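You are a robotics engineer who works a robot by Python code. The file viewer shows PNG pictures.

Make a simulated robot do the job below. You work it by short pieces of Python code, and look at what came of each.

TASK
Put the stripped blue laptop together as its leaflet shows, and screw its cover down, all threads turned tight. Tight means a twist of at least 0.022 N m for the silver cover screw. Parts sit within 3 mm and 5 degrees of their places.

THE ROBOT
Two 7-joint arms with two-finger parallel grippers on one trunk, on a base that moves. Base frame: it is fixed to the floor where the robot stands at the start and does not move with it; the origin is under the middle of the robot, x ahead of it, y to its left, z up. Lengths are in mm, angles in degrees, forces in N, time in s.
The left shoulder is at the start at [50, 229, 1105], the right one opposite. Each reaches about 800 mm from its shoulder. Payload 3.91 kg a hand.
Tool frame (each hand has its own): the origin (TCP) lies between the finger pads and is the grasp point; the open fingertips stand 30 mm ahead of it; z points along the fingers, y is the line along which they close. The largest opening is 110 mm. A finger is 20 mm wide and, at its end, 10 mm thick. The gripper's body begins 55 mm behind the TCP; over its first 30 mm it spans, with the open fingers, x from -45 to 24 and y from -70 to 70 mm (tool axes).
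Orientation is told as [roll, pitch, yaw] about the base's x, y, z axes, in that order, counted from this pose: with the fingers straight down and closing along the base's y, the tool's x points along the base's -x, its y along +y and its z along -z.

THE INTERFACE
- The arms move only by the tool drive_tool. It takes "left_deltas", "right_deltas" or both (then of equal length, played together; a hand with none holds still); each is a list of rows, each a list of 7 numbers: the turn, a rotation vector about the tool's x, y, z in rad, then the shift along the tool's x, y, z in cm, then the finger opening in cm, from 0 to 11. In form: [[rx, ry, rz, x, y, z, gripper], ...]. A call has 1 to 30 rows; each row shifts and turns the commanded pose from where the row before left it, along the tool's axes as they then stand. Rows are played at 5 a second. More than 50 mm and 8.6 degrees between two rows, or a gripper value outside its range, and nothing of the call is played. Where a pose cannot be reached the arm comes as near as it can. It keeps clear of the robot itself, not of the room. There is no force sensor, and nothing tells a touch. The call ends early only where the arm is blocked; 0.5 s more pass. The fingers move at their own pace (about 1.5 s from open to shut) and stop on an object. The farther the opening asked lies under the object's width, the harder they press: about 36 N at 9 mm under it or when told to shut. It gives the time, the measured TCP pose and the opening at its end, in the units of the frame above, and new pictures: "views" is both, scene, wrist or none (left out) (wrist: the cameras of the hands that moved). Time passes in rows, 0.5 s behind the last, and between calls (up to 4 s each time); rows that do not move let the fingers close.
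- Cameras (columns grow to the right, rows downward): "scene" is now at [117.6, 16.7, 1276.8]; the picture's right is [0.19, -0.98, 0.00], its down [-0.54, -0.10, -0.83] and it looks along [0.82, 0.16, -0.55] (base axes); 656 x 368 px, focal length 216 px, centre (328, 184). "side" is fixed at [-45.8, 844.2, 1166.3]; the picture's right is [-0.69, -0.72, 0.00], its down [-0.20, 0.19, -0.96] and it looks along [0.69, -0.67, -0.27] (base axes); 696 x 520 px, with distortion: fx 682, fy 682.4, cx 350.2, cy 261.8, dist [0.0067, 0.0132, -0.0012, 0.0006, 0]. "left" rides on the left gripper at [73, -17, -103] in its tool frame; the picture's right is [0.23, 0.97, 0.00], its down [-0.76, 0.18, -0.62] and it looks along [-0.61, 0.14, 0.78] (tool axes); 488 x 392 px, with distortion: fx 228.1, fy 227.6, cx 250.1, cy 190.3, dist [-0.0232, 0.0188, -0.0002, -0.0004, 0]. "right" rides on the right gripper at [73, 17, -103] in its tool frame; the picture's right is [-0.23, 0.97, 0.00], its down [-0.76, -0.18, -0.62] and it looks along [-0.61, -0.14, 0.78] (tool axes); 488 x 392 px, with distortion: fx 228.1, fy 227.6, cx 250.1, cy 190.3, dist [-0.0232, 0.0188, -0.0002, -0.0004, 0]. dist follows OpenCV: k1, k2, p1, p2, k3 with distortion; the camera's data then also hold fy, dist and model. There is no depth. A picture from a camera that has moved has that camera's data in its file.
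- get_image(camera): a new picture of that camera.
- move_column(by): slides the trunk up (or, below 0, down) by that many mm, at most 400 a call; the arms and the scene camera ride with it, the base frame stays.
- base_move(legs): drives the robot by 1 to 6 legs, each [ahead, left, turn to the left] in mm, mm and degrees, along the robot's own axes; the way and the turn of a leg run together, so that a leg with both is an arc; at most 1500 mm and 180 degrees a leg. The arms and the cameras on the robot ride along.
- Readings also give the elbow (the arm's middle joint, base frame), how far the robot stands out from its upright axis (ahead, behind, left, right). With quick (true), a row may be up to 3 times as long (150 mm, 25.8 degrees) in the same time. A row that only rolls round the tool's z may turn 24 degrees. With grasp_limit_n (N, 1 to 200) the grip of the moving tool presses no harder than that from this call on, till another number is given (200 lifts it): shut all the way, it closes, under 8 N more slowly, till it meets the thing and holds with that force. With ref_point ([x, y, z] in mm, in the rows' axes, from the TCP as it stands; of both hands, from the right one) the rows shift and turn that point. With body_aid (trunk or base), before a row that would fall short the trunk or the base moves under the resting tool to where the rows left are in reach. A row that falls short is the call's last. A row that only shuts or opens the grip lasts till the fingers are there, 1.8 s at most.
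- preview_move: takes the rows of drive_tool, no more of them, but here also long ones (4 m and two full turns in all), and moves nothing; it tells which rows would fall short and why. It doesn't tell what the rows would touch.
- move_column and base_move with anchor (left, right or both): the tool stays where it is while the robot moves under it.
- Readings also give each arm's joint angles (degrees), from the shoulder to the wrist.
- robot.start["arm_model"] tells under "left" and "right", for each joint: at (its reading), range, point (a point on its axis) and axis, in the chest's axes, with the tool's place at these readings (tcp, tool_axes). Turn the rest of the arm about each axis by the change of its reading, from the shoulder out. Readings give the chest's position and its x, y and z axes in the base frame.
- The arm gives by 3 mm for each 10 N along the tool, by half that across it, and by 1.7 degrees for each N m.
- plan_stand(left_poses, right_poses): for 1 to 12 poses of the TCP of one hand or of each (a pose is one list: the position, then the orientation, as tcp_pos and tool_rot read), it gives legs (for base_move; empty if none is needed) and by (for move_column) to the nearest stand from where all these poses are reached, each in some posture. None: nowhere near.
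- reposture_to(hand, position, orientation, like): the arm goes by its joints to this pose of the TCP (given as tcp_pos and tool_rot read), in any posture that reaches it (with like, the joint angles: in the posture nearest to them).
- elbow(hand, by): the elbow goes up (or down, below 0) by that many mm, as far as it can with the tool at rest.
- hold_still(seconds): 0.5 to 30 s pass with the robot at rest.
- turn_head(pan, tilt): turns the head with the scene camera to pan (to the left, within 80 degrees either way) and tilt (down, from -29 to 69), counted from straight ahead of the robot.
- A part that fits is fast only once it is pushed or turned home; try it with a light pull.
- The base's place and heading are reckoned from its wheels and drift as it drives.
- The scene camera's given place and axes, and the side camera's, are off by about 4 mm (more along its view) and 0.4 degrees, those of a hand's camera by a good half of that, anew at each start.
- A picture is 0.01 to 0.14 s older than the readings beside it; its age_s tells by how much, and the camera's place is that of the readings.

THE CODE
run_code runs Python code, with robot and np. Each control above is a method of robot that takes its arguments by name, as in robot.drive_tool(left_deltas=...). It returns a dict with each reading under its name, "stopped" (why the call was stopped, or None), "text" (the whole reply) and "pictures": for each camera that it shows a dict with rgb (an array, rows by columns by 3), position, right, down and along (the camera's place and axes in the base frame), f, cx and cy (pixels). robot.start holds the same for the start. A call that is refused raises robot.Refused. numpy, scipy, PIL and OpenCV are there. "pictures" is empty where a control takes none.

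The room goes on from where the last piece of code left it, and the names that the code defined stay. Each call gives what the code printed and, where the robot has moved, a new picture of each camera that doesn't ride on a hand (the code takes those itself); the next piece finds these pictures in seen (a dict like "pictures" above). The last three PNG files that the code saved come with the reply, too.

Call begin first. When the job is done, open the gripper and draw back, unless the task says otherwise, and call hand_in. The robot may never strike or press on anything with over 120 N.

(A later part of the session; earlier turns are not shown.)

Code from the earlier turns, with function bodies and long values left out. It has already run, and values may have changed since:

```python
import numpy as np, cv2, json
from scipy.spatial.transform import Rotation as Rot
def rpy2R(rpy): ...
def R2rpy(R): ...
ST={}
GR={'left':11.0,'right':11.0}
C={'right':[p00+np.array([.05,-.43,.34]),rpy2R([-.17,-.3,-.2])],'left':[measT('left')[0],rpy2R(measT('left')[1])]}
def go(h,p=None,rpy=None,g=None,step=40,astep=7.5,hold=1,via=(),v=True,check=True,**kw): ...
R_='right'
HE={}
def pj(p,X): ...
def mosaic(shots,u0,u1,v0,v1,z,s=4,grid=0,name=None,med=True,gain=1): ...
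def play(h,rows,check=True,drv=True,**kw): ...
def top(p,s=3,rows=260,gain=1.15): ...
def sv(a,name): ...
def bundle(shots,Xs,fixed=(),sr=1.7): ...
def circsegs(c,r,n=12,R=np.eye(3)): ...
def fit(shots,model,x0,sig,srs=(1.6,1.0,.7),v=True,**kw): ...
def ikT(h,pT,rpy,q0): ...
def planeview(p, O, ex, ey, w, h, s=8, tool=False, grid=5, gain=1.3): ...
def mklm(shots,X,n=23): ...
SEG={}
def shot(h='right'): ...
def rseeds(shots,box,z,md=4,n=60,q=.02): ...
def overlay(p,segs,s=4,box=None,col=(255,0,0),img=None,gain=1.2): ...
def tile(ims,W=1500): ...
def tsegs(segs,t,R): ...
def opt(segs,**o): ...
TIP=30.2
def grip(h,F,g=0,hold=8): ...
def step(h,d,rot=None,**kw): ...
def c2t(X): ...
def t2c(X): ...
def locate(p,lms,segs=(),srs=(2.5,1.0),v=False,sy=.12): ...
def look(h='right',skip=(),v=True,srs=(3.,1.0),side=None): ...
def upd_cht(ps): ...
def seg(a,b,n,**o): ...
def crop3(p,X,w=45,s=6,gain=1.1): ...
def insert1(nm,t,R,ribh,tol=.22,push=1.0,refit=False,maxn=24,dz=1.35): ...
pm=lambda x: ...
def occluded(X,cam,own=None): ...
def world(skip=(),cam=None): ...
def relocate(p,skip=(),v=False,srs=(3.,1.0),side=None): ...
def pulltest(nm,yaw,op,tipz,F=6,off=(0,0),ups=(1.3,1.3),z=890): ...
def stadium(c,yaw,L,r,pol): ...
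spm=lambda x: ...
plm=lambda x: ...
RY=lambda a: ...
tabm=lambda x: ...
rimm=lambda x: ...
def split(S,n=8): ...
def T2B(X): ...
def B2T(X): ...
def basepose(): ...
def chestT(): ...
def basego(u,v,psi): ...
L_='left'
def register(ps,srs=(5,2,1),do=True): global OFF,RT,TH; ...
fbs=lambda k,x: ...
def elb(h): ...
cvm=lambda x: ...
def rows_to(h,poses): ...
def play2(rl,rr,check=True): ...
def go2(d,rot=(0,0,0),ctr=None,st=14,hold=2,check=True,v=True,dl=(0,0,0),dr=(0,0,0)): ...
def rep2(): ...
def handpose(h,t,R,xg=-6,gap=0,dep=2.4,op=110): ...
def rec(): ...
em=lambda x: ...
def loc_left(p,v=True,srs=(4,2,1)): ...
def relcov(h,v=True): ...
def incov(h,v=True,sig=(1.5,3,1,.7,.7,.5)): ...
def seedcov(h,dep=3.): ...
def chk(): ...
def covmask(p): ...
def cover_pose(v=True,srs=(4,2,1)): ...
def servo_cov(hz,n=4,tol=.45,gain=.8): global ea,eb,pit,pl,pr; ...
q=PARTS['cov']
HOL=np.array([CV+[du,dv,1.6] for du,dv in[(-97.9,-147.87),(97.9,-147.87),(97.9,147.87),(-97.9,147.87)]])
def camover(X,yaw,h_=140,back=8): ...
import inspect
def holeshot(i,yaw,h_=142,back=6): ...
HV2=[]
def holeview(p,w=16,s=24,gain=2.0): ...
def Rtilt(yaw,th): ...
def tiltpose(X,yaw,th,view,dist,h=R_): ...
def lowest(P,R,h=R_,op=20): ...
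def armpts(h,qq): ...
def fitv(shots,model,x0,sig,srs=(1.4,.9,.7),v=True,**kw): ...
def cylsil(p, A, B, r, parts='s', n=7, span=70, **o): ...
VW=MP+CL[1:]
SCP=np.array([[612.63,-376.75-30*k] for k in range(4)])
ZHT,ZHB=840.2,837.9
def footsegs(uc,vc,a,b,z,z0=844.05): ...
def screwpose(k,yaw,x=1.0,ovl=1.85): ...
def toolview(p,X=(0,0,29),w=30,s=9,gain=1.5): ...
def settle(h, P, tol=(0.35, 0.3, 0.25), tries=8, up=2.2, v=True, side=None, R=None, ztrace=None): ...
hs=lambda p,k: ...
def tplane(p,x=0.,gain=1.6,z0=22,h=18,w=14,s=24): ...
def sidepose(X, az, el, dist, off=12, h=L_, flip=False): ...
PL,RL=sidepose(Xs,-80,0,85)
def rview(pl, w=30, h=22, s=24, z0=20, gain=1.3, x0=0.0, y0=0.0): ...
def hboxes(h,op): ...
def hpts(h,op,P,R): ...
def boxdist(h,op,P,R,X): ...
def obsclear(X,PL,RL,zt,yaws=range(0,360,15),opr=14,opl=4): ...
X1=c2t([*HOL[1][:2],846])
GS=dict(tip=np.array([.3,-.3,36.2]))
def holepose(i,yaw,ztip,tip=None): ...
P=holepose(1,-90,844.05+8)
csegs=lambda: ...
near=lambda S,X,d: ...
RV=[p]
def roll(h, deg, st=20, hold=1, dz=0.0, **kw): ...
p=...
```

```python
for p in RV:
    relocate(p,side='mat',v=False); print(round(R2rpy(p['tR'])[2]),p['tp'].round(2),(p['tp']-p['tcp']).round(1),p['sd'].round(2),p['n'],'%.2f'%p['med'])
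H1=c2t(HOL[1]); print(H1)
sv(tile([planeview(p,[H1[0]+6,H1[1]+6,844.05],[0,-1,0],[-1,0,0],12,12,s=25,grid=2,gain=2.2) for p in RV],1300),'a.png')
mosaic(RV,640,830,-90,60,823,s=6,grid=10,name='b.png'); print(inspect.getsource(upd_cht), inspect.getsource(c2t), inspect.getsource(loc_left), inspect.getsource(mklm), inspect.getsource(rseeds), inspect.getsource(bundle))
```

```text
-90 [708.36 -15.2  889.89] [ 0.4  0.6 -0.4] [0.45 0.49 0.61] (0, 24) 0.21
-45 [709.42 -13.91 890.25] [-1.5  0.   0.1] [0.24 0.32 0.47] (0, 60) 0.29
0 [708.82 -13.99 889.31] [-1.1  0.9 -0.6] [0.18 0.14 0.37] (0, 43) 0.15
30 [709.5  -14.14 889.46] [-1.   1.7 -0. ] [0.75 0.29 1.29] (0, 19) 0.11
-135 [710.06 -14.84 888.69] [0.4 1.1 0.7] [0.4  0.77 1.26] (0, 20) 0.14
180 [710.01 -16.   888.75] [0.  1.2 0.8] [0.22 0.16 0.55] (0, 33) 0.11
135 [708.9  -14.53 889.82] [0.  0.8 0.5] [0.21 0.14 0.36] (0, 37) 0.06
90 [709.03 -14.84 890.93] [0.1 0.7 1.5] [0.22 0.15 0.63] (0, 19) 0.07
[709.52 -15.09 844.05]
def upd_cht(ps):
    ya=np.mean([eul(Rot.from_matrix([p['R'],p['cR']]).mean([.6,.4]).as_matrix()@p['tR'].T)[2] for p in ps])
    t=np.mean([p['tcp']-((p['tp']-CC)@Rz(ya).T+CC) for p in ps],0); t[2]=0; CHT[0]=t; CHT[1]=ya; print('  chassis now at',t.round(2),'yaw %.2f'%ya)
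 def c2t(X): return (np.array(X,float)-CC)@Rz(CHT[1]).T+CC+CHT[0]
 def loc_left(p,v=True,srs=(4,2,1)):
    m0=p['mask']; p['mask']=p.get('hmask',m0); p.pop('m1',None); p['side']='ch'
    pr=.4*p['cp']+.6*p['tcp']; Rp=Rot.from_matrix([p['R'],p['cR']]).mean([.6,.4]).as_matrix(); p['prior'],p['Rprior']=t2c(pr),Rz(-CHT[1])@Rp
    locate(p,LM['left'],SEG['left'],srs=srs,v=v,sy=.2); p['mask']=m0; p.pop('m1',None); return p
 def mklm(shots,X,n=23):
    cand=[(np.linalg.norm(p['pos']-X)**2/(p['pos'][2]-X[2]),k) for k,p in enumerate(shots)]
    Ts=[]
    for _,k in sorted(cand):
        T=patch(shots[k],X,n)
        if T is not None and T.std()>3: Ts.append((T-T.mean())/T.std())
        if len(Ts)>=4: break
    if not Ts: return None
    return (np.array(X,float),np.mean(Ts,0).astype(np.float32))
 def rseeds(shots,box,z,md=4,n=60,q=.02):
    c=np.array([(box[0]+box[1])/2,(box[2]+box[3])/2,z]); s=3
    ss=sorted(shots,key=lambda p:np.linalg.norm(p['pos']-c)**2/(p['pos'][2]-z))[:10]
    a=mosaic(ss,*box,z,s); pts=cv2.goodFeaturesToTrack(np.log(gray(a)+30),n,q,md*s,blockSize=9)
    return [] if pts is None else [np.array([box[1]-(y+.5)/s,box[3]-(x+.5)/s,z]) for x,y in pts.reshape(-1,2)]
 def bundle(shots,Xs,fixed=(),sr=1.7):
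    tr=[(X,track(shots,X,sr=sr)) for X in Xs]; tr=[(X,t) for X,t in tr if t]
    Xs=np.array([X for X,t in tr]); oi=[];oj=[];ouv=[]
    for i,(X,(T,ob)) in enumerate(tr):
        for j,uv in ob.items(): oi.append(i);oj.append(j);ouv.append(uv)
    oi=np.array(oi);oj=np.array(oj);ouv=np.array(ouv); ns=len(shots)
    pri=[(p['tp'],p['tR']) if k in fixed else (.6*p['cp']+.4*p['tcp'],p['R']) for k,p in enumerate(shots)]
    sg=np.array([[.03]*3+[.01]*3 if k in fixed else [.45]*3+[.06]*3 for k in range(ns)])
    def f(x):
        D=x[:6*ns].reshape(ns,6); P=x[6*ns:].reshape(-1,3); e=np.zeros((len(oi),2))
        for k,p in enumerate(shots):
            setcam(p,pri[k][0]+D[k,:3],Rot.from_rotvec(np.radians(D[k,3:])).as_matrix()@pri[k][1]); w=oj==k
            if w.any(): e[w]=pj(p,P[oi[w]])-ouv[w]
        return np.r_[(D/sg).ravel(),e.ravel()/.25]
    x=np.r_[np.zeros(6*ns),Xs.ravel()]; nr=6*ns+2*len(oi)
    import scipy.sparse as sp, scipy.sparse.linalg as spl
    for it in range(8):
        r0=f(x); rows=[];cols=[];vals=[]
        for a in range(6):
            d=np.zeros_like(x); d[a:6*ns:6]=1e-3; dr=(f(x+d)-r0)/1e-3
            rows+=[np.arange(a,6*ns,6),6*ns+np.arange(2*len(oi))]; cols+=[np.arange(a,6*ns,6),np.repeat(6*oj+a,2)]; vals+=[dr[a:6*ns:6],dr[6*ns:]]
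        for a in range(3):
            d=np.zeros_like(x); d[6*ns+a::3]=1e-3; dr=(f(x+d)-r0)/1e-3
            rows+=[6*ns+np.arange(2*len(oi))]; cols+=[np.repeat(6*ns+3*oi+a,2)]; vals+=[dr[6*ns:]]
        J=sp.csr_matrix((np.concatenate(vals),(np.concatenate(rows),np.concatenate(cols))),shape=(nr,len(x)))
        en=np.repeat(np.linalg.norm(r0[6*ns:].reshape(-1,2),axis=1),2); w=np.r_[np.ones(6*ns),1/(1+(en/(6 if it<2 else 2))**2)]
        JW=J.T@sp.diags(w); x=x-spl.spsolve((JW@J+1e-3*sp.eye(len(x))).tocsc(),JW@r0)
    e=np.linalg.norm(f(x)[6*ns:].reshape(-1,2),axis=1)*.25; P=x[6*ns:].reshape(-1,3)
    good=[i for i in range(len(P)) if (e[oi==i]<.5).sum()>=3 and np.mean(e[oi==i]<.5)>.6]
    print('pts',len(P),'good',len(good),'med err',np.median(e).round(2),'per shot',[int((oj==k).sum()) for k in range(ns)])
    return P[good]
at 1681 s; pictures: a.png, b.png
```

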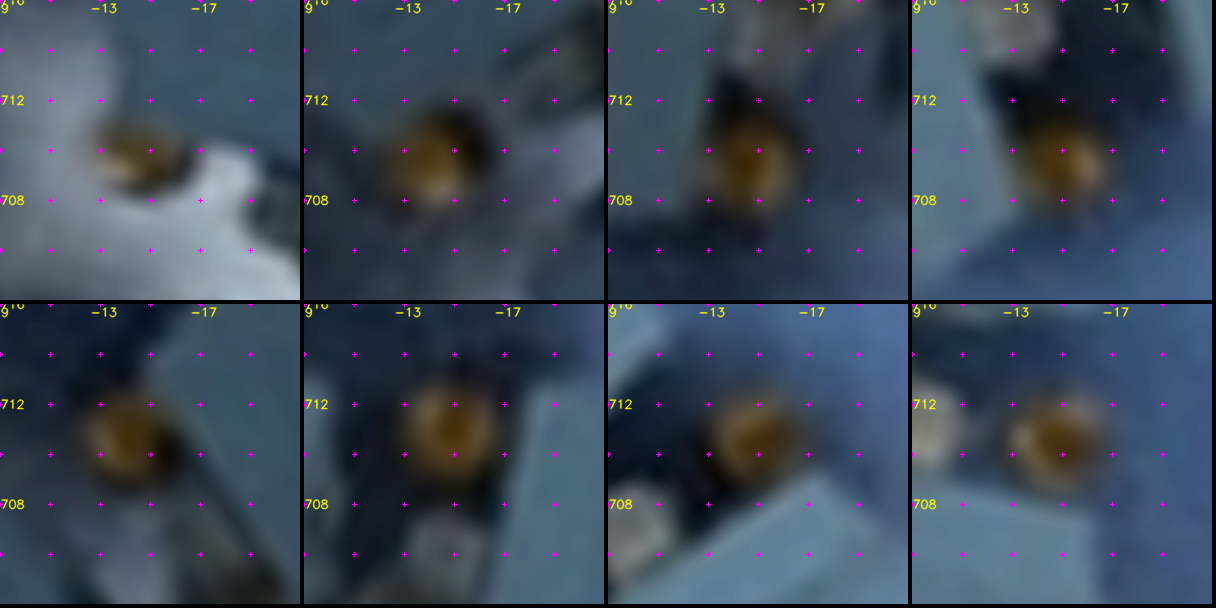

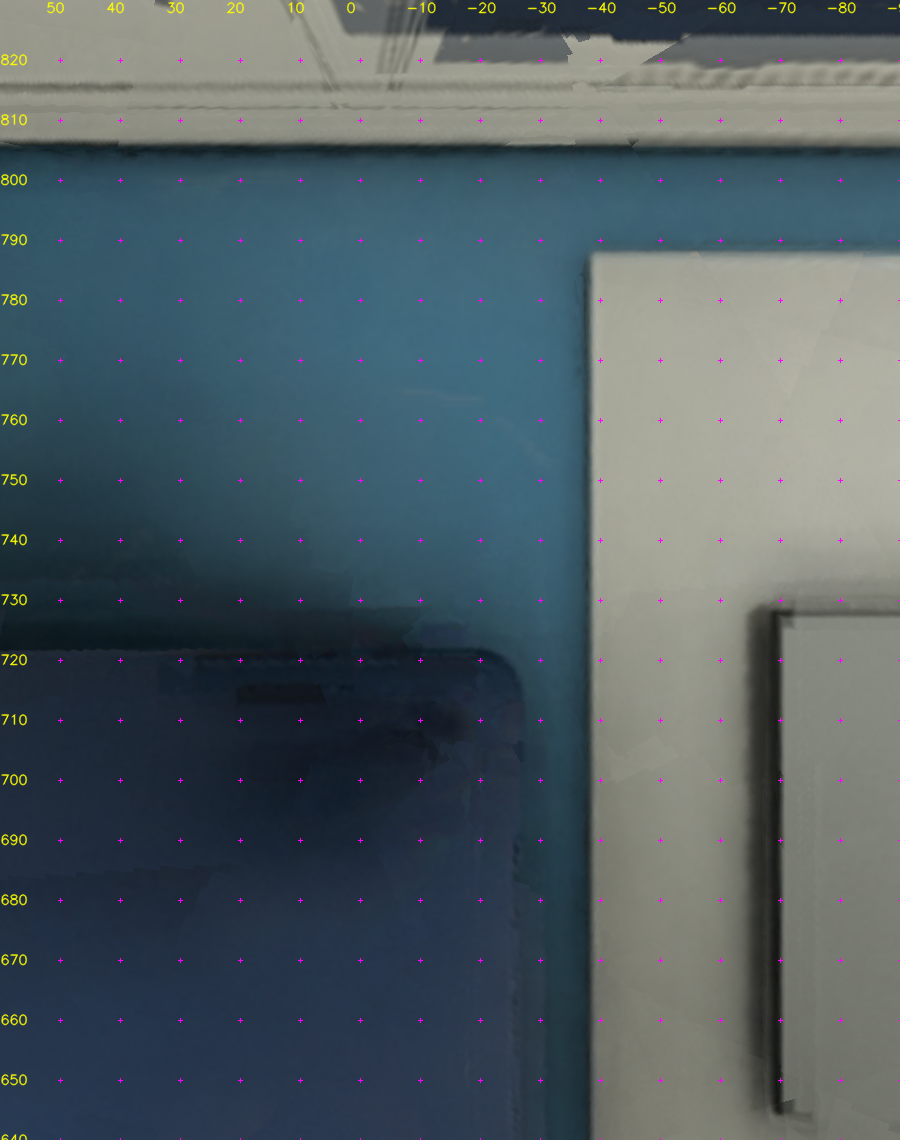

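```python
def locT(p,v=False,srs=(3.,1.0),cover=False):
    m0=p['mask']; p['mask']=p.get('hmask',m0); p.pop('m1',None); p['side']='mat'
    pr=.4*p['cp']+.6*p['tcp']+BIAS; Rp=Rot.from_matrix([p['R'],p['cR']]).mean([.6,.4]).as_matrix(); p['prior'],p['Rprior']=pr,Rp
    cam=pr+Rp@HE[p['h']][0]
    segs=[s for s in SEG['foam']+STAT if np.linalg.norm((s[0]+s[1])[:2]/2-pr[:2])<260 and not hid((s[0]+s[1])/2,cam)]
    if cover: segs+=[(c2t(s[0]),c2t(s[1]),s[2])+tuple(s[3:]) for s in csegs()]
    locate(p,[l for l in STLM if not hid(l[0],cam)],segs,srs=srs,v=v,sy=.12); p['mask']=m0; p.pop('m1',None); return p
def hid(X,cam):
    t=(844.5-X[2])/(cam[2]-X[2])
    if t<=0: return False
    Y=t2c(X+(cam-X)*t); return abs(Y[0]-612.2)<113 and abs(Y[1]-133.5)<163
BIAS=np.zeros(3); STAT=[]; STLM=[]
def line(a,b,n,L=25,**o):
    a=np.array(a,float);b=np.array(b,float); m=max(1,int(round(np.linalg.norm(b-a)/L))); return [seg(a+(b-a)*k/m,a+(b-a)*(k+1)/m,n,**o) for k in range(m)]
def lookT(h=R_,v=False,**kw):
    p=shot(h); p['hmask']=p['mask']; return locT(p,v,**kw)
RV2=RV+[locT(p) for p in HV2 if p['hole'] in(0,1) and p['cp'][1]<-30]
for p in RV2: locT(p)
mL=lambda x:line([785,x[0],x[2]],[485,x[1],x[2]],[0,1,0],pol=-1,occ=False)
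mF=lambda x:line([x[0],-41,x[2]],[x[1],-190,x[2]],[1,0,0],pol=-1,occ=False)
mB=lambda x:line([x[0],-95,x[2]],[x[1],155,x[2]],[-1,0,0],pol=-1,occ=False)
vis=lambda m:(lambda x,p:[s for s in m(x) if not hid((m(x0_)[0][0]*0+(s[0]+s[1])/2).round(-1)*[1,0,0]+[0,(s[0][1]+s[1][1])/2 if m is not mL else -38.3,823],p['pos'])])
x0_=[-38.3,-38.3,823]
xl=fitv(RV2,vis(mL),x0_,[1,1,.2],v='mat left',sp=6,thr=10); xf=fit(RV2,mF,[788,788,823],[1,1,.2],v='mat far',sp=6,thr=10); xb=fit(RV2,mB,[805.8,805.8,823],[1,1,2],v='leaflet',sp=6,thr=10)
STAT=mL(xl)+mF(xf)+mB(xb)
for p in RV:
    locT(p); print(round(R2rpy(p['tR'])[2]),p['tp'].round(2),(p['tp']-p['tcp']).round(1),p['sd'].round(2),p['n'],'%.2f'%p['med'])
sv(tile([planeview(p,[H1[0]+6,H1[1]+6,844.05],[0,-1,0],[-1,0,0],12,12,s=25,grid=2,gain=2.2) for p in RV],1300),'a.png')
```

```text
mat left [-38.38 -39.08 822.9 ] sd [0.03 0.04 0.07] n 284 med 0.13
mat far [788.65 787.84 821.85] sd [0.09 0.08 0.1 ] n 118 med 0.24
leaflet [805.33 805.14 824.79] sd [0.09 0.08 0.14] n 152 med 0.25
-90 [708.65 -14.65 890.51] [0.7 1.1 0.2] [0.21 0.15 0.17] (0, 68) 0.20
-45 [709.53 -13.9  890.41] [-1.3  0.   0.3] [0.19 0.17 0.11] (0, 87) 0.17
0 [708.76 -14.02 889.23] [-1.2  0.9 -0.7] [0.17 0.1  0.26] (0, 74) 0.16
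30 [709.17 -14.07 889.87] [-1.3  1.8  0.4] [0.31 0.11 0.38] (0, 76) 0.21
-135 [710.25 -14.85 888.78] [0.5 1.1 0.8] [0.16 0.15 0.28] (0, 67) 0.14
-180 [710.07 -15.89 889.13] [0.1 1.3 1.2] [0.13 0.11 0.32] (0, 55) 0.12
135 [708.83 -14.45 889.98] [-0.   0.8  0.7] [0.15 0.1  0.14] (0, 108) 0.12
90 [708.87 -14.66 889.93] [-0.1  0.9  0.5] [0.26 0.12 0.35] (0, 92) 0.10
at 1681 s; pictures: a.png
```

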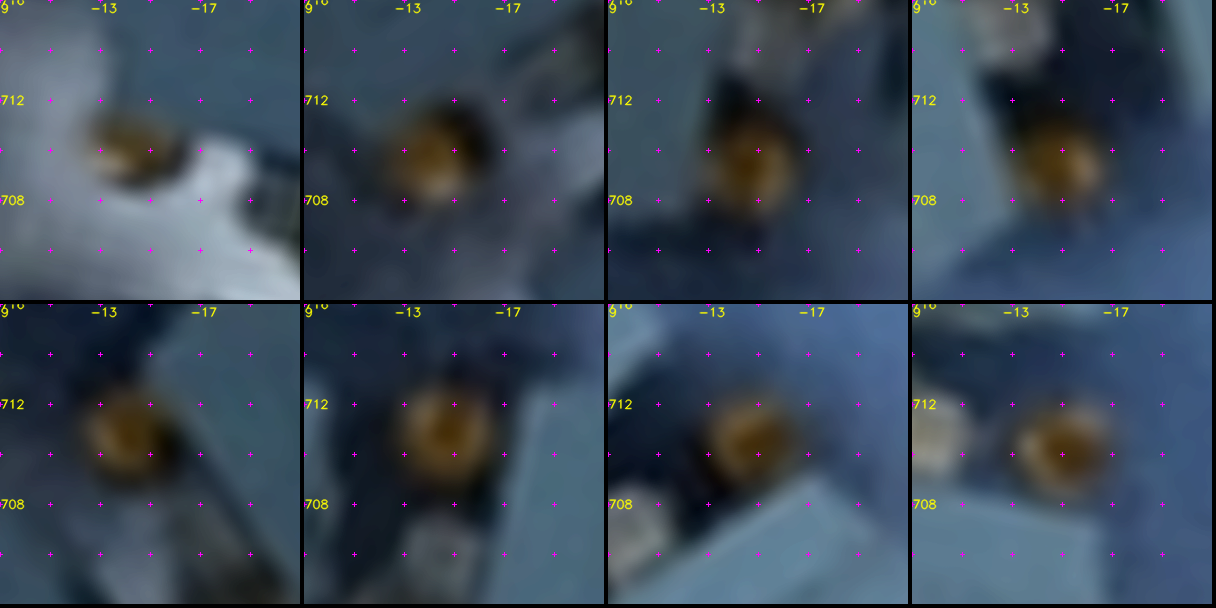

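```python
HT={1:np.array([709.6,-14.74])}; ZC=844.05
def tipof(p,tip=None): return p['tp']+p['tR']@(GS['tip'] if tip is None else tip)
def aim(h,X,tip,tol=(.3,.3,.6),tries=10,up=2.2,v=True,lk=None):
    # rise and come down again until the held point lies within tol (table axes) of X
    lk=lk or lookT; X=np.array(X,float); p=lk(h); e=X-tipof(p,tip)
    if e[2]<-4.5:
        go(h,C[h][0]+e+[0,0,3.5],v=False,hold=2,step=10); p=lk(h); e=X-tipof(p,tip)
    free=[]
    for k in range(tries):
        if (np.abs(e)<tol).all(): break
        if k: free.append(C[h][0]+e)
        tg=C[h][0]+e if len(free)<2 else np.mean(free[-4:],0)
        go(h,tg,via=[(tg+[0,0,up],None,6)] if e[2]>-2.5 else [],v=False,hold=2,step=6); p=lk(h); e=X-tipof(p,tip)
        if v: print('  aim e',e.round(2),p['n'],p['sd'].round(2))
    aim.ok=(np.abs(e)<tol).all(); return p
roll(R_,-180,hold=1)
p=aim(R_,[*HT[1],ZC+1.3],GS['tip']); IS=[p]; print(aim.ok)
def rep1(p,X=None,tip=None):
    t=tipof(p,tip); print('  tip',(t[:2]-X[:2]).round(2),'z-ZC %.2f'%(t[2]-ZC),'act-cmd',(p['tp']-p['cp']).round(2),'read-cmd',(p['tcp']-p['cp']).round(1),'yaw %.1f'%R2rpy(p['tR'])[2],'op',p['open'],p['n'])
rep1(p,HT[1])
if aim.ok:
    for k in range(2):
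        step(R_,[0,0,-1.4],hold=2); p=lookT(); IS.append(p); rep1(p,HT[1])
sv(tile([toolview(p,w=20,s=10,gain=1.8) for p in IS]),'b.png')
```

```text
aim e [ 0.75 -0.09  0.51] (0, 64) [0.19 0.14 0.17]
  aim e [-0.37  0.19 -0.12] (0, 64) [0.19 0.14 0.17]
  aim e [-0.33  0.05  0.67] (0, 64) [0.19 0.14 0.17]
  aim e [ 0.32 -0.03 -0.94] (0, 64) [0.19 0.14 0.17]
  aim e [ 0.36 -0.1  -0.77] (0, 64) [0.19 0.14 0.17]
  aim e [-0.16 -0.74 -0.06] (0, 65) [0.18 0.14 0.16]
  aim e [-0.15 -0.44 -0.19] (0, 64) [0.19 0.14 0.17]
  aim e [-0.95  0.75 -0.09] (0, 64) [0.19 0.14 0.17]
  aim e [-0.92  0.83 -0.04] (0, 64) [0.19 0.14 0.17]
  aim e [-0.1  -0.29  0.3 ] (0, 64) [0.19 0.14 0.17]
True
  tip [0.1  0.29] z-ZC 1.00 act-cmd [-0.08  0.66 -1.78] read-cmd [ 0.1 -0.2 -1.4] yaw -90.1 op 5.6 (0, 64)
  tip [0.03 0.34] z-ZC -0.09 act-cmd [-0.15  0.71 -1.48] read-cmd [-0.1 -1.4 -1.9] yaw -90.1 op 5.6 (0, 64)
  tip [0.07 0.36] z-ZC -2.13 act-cmd [-0.12  0.73 -2.12] read-cmd [-0.1  0.2 -1.9] yaw -90.1 op 5.6 (0, 58)
at 1695 s; pictures: scene, side, b.png
```

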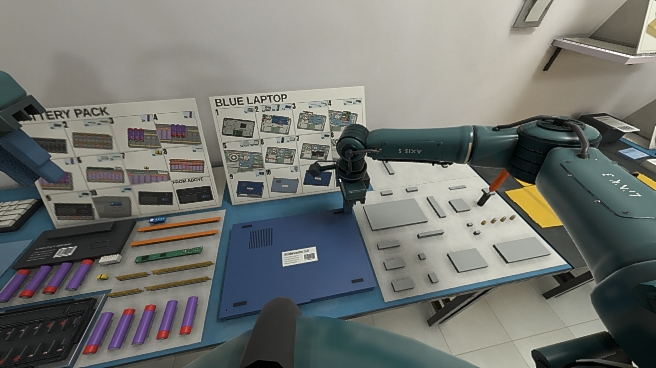

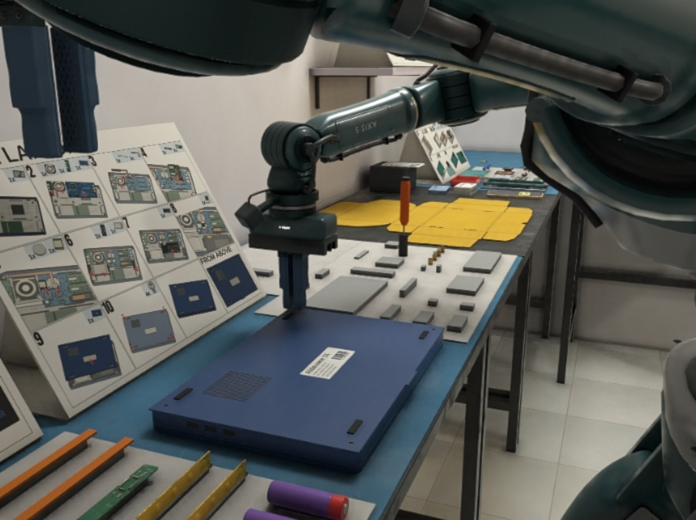

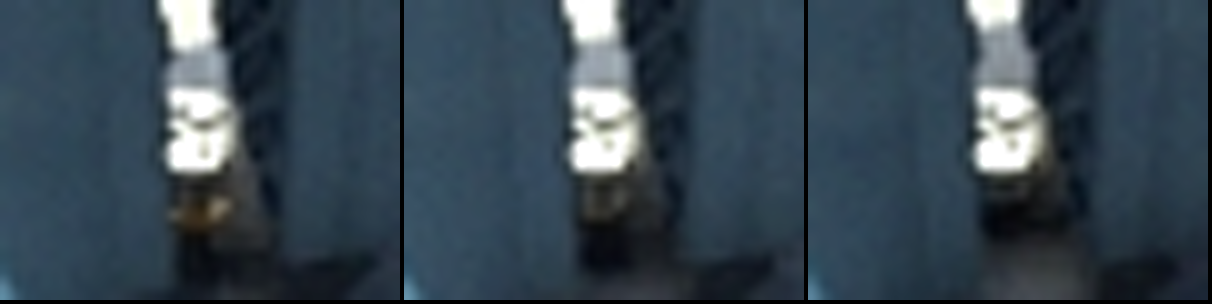

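```python
b0=np.mean([(p['tp']-p['cp'])[2] for p in IS])
for k in range(5):
    step(R_,[0,0,-1.15],hold=2); p=lookT(); IS.append(p); rep1(p,HT[1])
    if (p['tp']-p['cp'])[2]-b0>.9 or tipof(p)[2]-ZC<-5.6: break
sv(tile([toolview(p,w=20,s=9,gain=1.5) for p in IS]),'b.png')
```

```text
tip [0.1  0.22] z-ZC -3.21 act-cmd [-0.08  0.59 -2.04] read-cmd [-0.6 -0.1 -2.9] yaw -90.1 op 5.6 (0, 59)
  tip [ 0.08 -0.08] z-ZC -4.38 act-cmd [-0.09  0.29 -2.06] read-cmd [ 0.6 -1.1 -1.8] yaw -90.1 op 5.6 (0, 59)
  tip [ 0.16 -0.08] z-ZC -4.46 act-cmd [-0.03  0.3  -1.  ] read-cmd [ 0.6 -1.1 -0.7] yaw -90.1 op 5.6 (0, 59)
  tip [ 0.16 -0.04] z-ZC -4.53 act-cmd [-0.04  0.33  0.09] read-cmd [ 0.6 -1.1  0.4] yaw -90.1 op 5.6 (0, 60)
at 1697 s; pictures: scene, side, b.png
```

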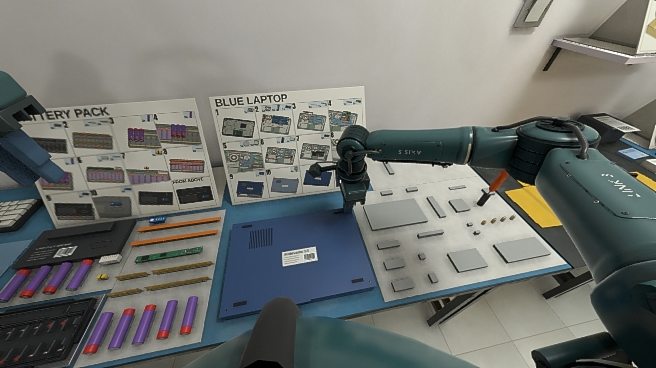

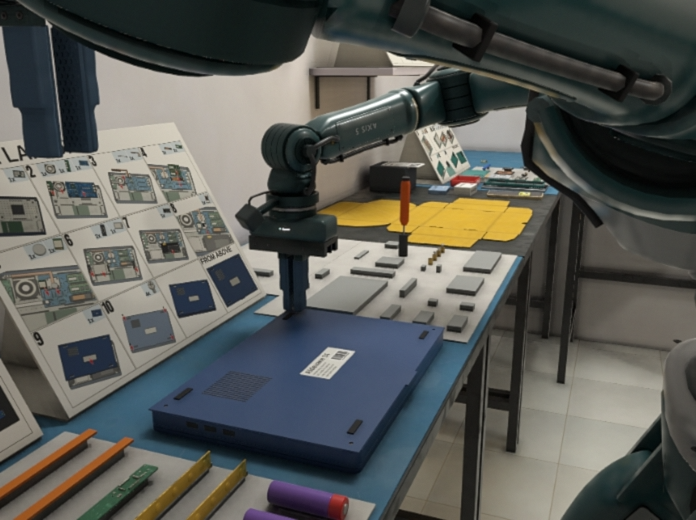

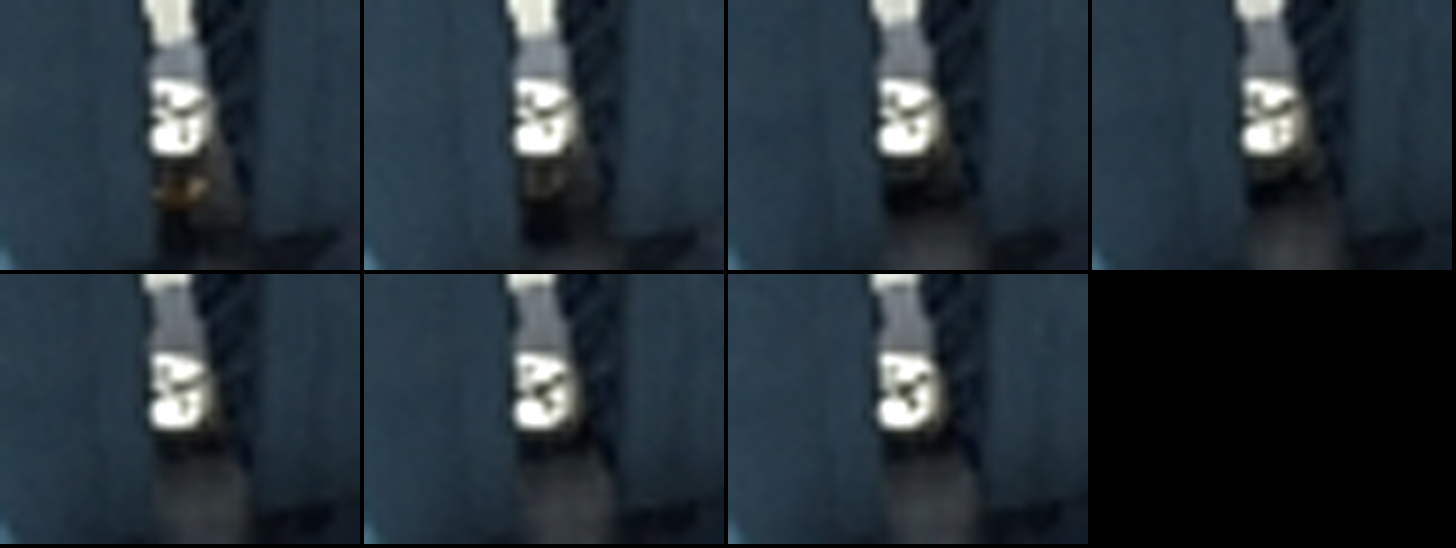

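```python
IS2=[p]
for k,dz in enumerate((-.7,0,0,0)):
    roll(R_,45,st=15,hold=2,dz=dz); p=lookT(); IS2.append(p); rep1(p,HT[1])
    if abs(tipof(p)[:2]-HT[1]).max()>1.5: break
sv(tile([toolview(p,w=20,s=9,gain=2.0) for p in IS2]),'b.png'); print(np.round(ST['right_joint angles']))
```

```text
tip [-0.98 -1.14] z-ZC -4.18 act-cmd [-1.25 -0.8  -0.27] read-cmd [-0.  -2.1 -1.1] yaw -135.1 op 5.7 (0, 62)
  tip [-1.08  0.08] z-ZC -4.09 act-cmd [-1.68  0.37 -0.17] read-cmd [-1.4  0.6 -0.5] yaw -179.6 op 5.6 (0, 49)
  tip [-0.67  0.96] z-ZC -4.01 act-cmd [-1.49  1.44 -0.1 ] read-cmd [-0.2  0.5 -0.5] yaw 135.3 op 5.6 (0, 98)
  tip [0.3  1.13] z-ZC -4.24 act-cmd [-0.5   1.85 -0.33] read-cmd [-0.5  0.7 -0.8] yaw 90.2 op 5.6 (0, 89)
[  76.   34.  -90.   94. -102.   83.  150.]
at 1702 s; pictures: scene, side, b.png
```

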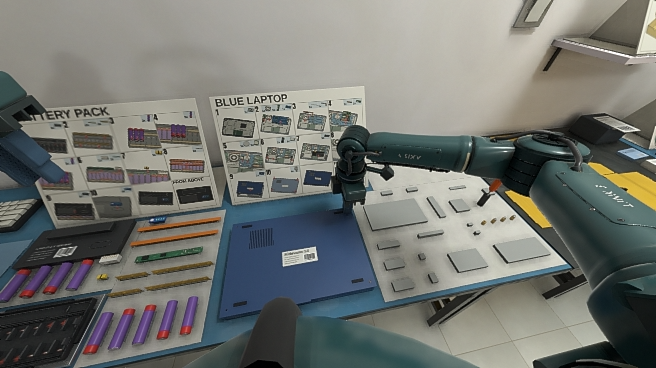

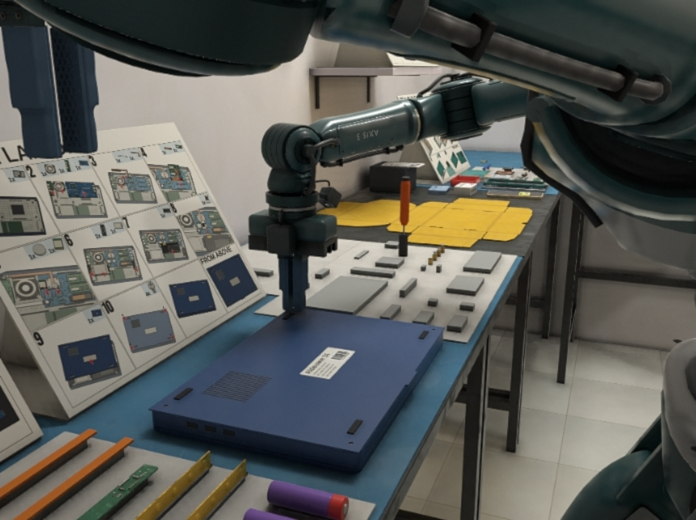

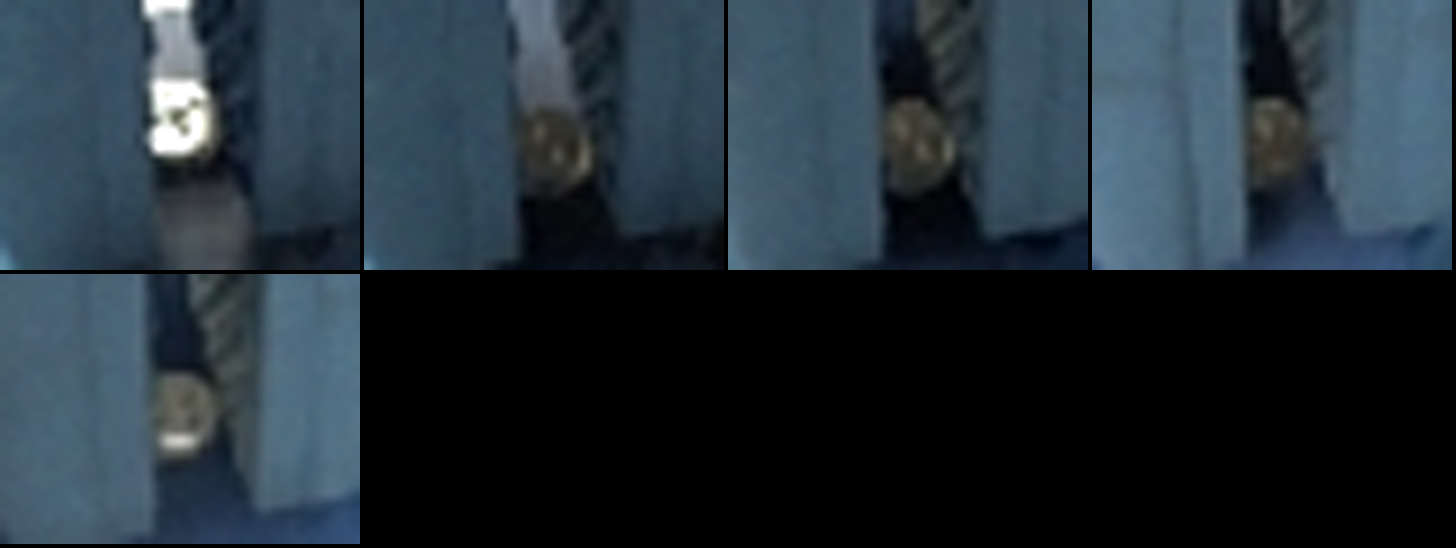

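```python
IS3=[p]
for k in range(3):
    step(R_,[0,0,1.2],hold=2); p=lookT(); IS3.append(p); rep1(p,HT[1])
    if tipof(p)[2]-ZC>-3.5: break
def headview(p,z=27.4,w=12,s=22,gain=2.2,x0=0): return planeview(p,[x0-w/2,w/2,z],[0,-1,0],[1,0,0],w,w,s=s,tool=True,grid=2,gain=gain)
sv(tile([headview(p,gain=1.0 if k<4 else 2.4) for k,p in enumerate([IS[0],IS[3],IS[5],IS[6]]+IS2[1:]+IS3[1:])],1400),'b.png')
```

```text
tip [0.3  0.98] z-ZC -4.28 act-cmd [-0.5   1.69 -1.57] read-cmd [-0.5  0.6 -2. ] yaw 90.1 op 5.6 (0, 89)
  tip [0.26 0.78] z-ZC -4.27 act-cmd [-0.53  1.49 -2.75] read-cmd [-0.5  0.4 -3.2] yaw 90.1 op 5.6 (0, 89)
  tip [ 0.46 -0.78] z-ZC -2.97 act-cmd [-0.29  0.08 -2.66] read-cmd [-0.8 -1.2 -3. ] yaw 90.0 op 5.5 (0, 89)
at 1704 s; pictures: scene, side, b.png
```

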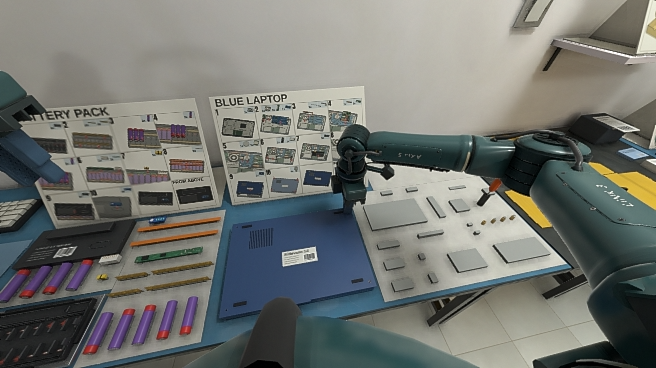

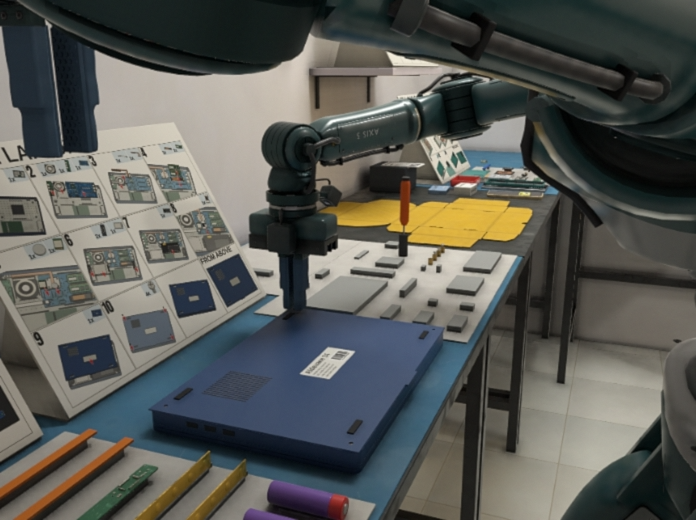

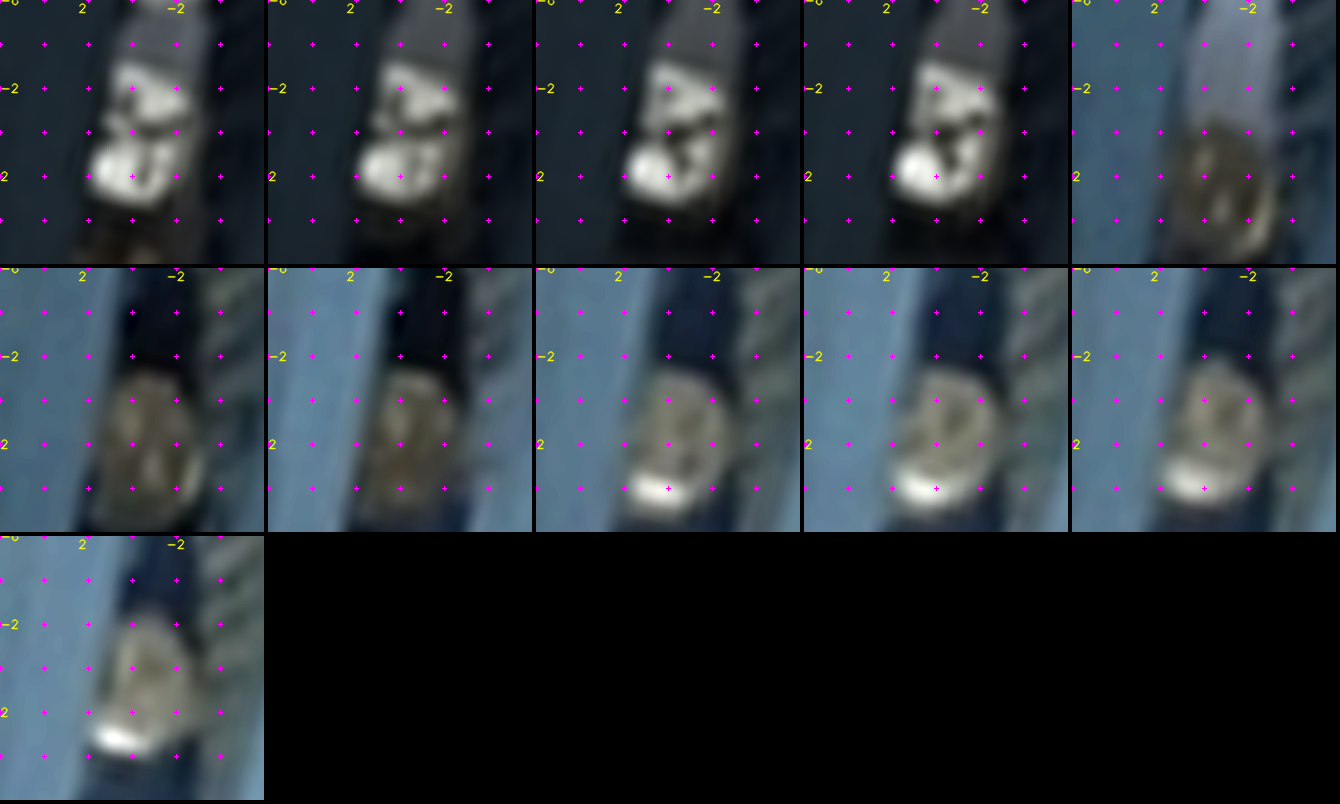

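```python
step(R_,[0,0,-1.2],hold=1)
GR[R_]=1.6; play(R_,[[0,0,0,0,0,0,GR[R_]]]*5,check=False); pa=lookT()
step(R_,[0,0,14],step=7); roll(R_,-180,hold=2); pb=lookT()
X=np.array([*HT[1],847.]); CV1=[pa,pb]
for th,view,dist in [(30,38,116),(40,55,128)]:
    P,R=tiltpose(X,-90,th,view,dist); print(lowest(P,R)); go(R_,P,R,via=[(P+[0,0,6],R,20)],hold=3,step=20,astep=6,v=False); CV1.append(lookT(v=True))
sv(tile([crop3(p,X,w=24,s=10,gain=1.8) for p in CV1]),'a.png'); sv(top(CV1[-1]),'b.png')
```

```text
{'fing': array([675., -63., 856.]), 'body': array([637.,  -9., 918.]), 'cam': array([687.,  80., 913.])}
  loc mat [692.73 -56.58 884.39] -prior [-0.77  0.7  -1.3 ] [-0.07  0.16  0.01] sd [0.11 0.11 0.06] n (0, 153) med 0.29
{'fing': array([675., -42., 860.]), 'body': array([637.,  22., 911.]), 'cam': array([687., 108., 891.])}
  loc mat [692.98 -30.39 887.7 ] -prior [-1.06  0.18 -0.93] [-0.11 -0.03  0.03] sd [0.13 0.15 0.07] n (0, 147) med 0.26
at 1713 s; pictures: scene, side, a.png, b.png
```

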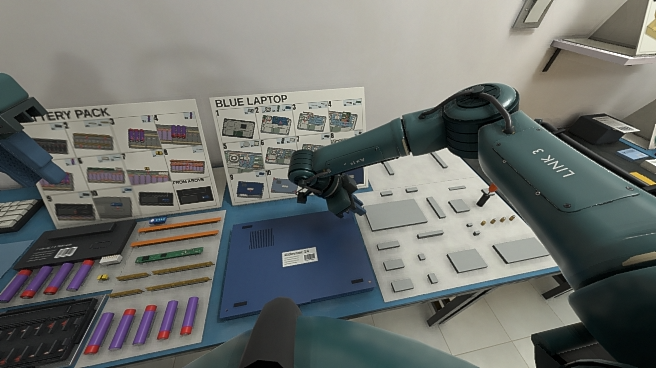

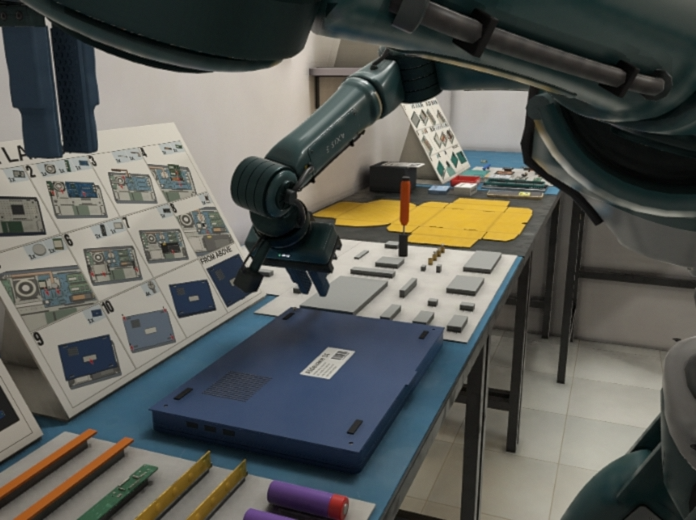

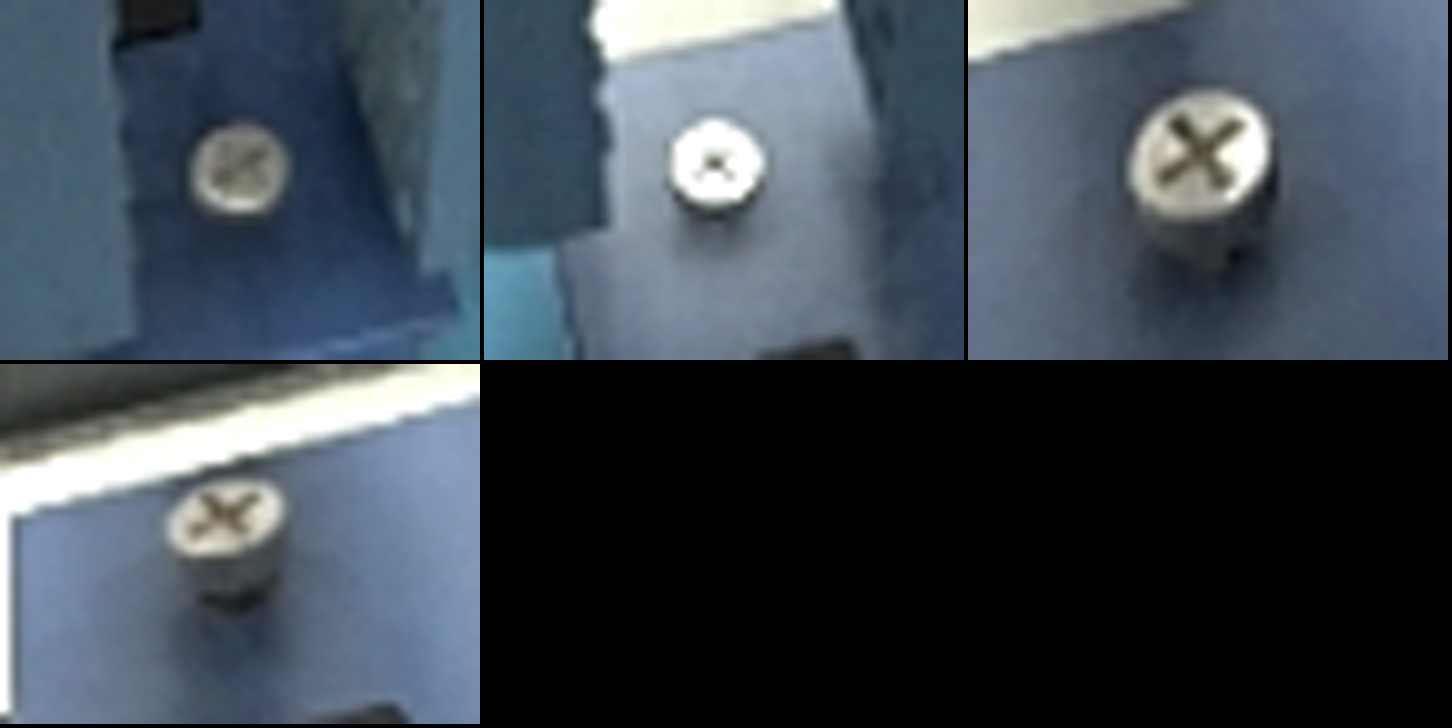

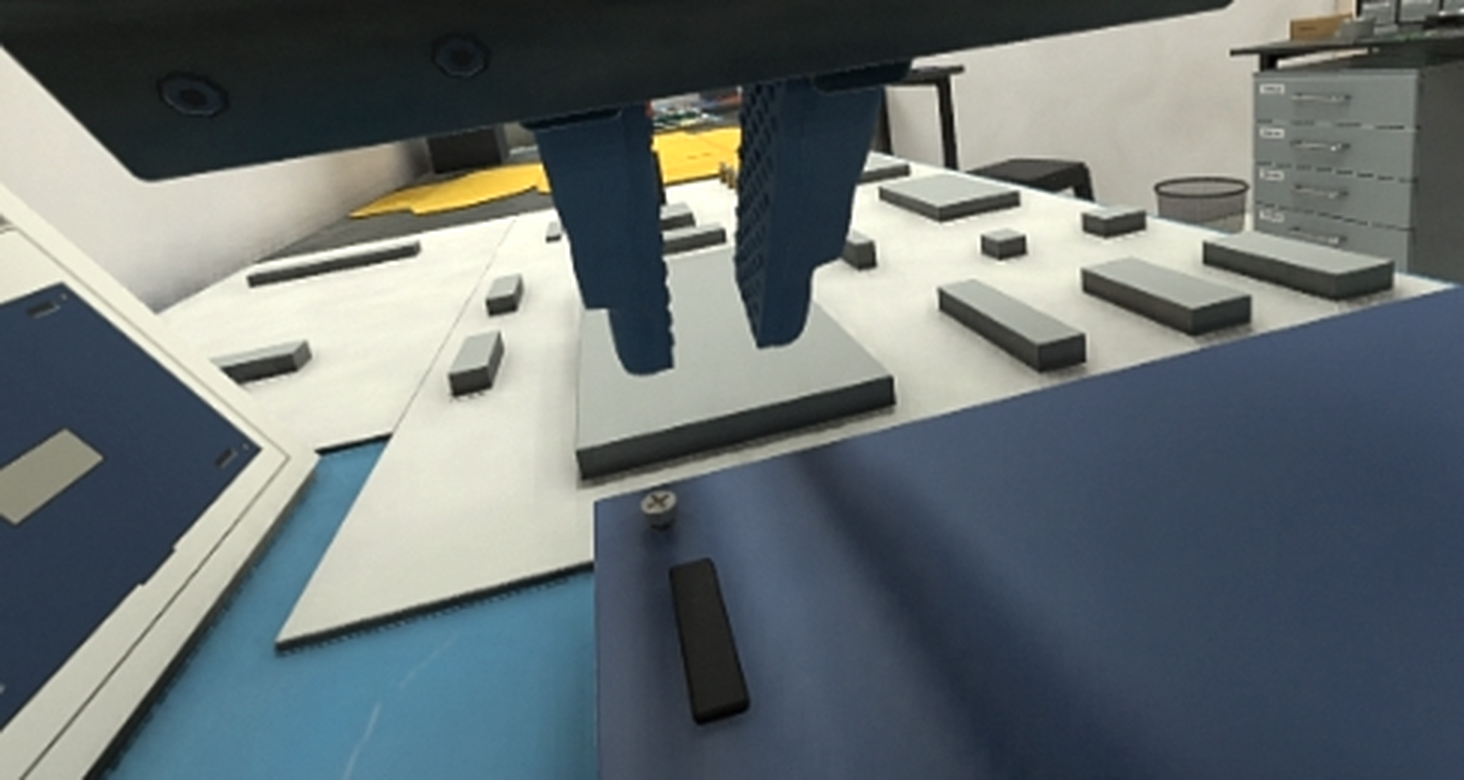

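```python
def crossang(p,X,rs=(1.0,1.3,1.6,1.9)):
    a=np.radians(np.arange(0,360,5)); P_=np.array([[X[0]+r*np.cos(t),X[1]+r*np.sin(t),X[2]] for r in rs for t in a]); uv=pj(p,P_).astype(np.float32)
    g=cv2.remap(p['rgb'].astype(np.float32).mean(2),uv[:,0].reshape(len(rs),-1),uv[:,1].reshape(len(rs),-1),cv2.INTER_CUBIC).mean(0)
    c=-(g*np.exp(4j*a)).mean()/g.mean(); return np.degrees(np.angle(c))/4%90,abs(c)
def head(ps,uv,z0,v=True,sxy=.6,sz=1.,pol=-1):
    x_=fitv(ps,lambda x,p:opt(circsegs([x[0],x[1],x[2]],x[3],16),pol=pol),[uv[0],uv[1],z0,2.85],[sxy,sxy,sz,.15],srs=(1.2,.8,.6),v=False,thr=8)
    an=[crossang(p,x_[:3]) for p in ps]
    if v: print('  head',x_[:2].round(2),'top-ZC %.2f r %.2f'%(x_[2]-ZC,x_[3]),'sd',fitv.sd.round(2),'n',fitv.n,'cross',[(round(a),round(b,3)) for a,b in an])
    return x_,an
def headims(ps,x_,s=20,gain=1.5,w=12): return [planeview(p,[x_[0]+w/2,x_[1]+w/2,x_[2]],[0,-1,0],[-1,0,0],w,w,s=s,grid=w/2,gain=gain) for p in ps]
x_,an=head(CV1,HT[1],848.3)
sv(tile(headims(CV1,x_)),'a.png')
y_,an=head([VW[0],VW[1],VW[7],VW[8]],SCP[0],ZHT,pol=0); print(y_)
```

```text
head [709.68 -14.94] top-ZC 3.94 r 2.98 sd [0.04 0.06 0.07 0.03] n 64 cross [(26, np.float64(0.034)), (25, np.float64(0.117)), (24, np.float64(0.187)), (25, np.float64(0.111))]
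  head [ 612.7 -375.9] top-ZC -3.39 r 3.13 sd [0.07 0.18 0.15 0.06] n 56 cross [(34, np.float64(0.023)), (0, np.float64(0.061)), (0, np.float64(0.103)), (7, np.float64(0.038))]
[ 612.7  -375.9   840.66    3.13]
at 1713 s; pictures: a.png
```

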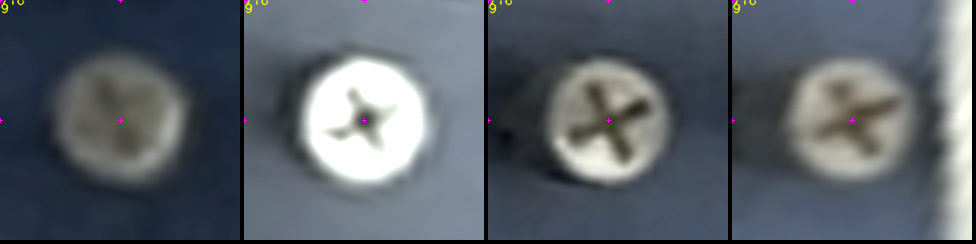

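```python
SCR={1:(x_,25.)}
lookM=lambda h:look(h,v=False,side='mat')
def pickscrew(k,yaw,F=14):
    P=screwpose(k,yaw,0.,2.4); tip=np.array([0,-.25,TIP-2.4]); X=np.array([*SCP[k],ZHT])
    go(R_,[585,-340,900],[0,0,yaw],g=14,v=False); go(R_,P+[-15,0,20],v=False,step=20,hold=2); p=lookM(R_)
    go(R_,P+[0,0,9]-(p['tp']-p['cp']),v=False,hold=2,step=12)
    p0=aim(R_,X,tip,tol=(.5,.3,.45),tries=12,lk=lookM,v=False); print('  aim ok',aim.ok,(X-tipof(p0,tip)).round(2),p0['n'],p0['sd'].round(2))
    if not aim.ok: return [p0]
    grip(R_,F); p1=lookM(R_); g=p1['tR'].T@(X-p1['tp']); GS['tip']=np.array([g[0],-.3,g[2]+8.9]); print('  head top in tool',g.round(2))
    step(R_,[0,0,7],step=2,hold=0); step(R_,[0,0,12],step=6,hold=0); step(R_,[-25,10,8],step=15,hold=3); p2=lookM(R_); print('  opening',p2['open'])
    return [p0,p1,p2]
go(R_,[690,-60,905],[0,0,-90],step=20,astep=6,v=False); go(R_,[600,-250,905],[0,0,-40],v=False)
PK2=pickscrew(1,-15)
sv(tile([toolview(p,w=20,s=10,gain=1.5) for p in PK2]+[tplane(PK2[-1],GS['tip'][0],s=16)]),'b.png'); print(GS)
```

```text
aim ok True [ 0.11 -0.25 -0.24] (1, 80) [0.08 0.12 0.1 ]
  grip: opening 5.0
  head top in tool [-0.27 -0.13 28.44]
  opening 5.0
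{'tip': array([-0.27, -0.3 , 37.34])}
at 1731 s; pictures: scene, side, b.png
```

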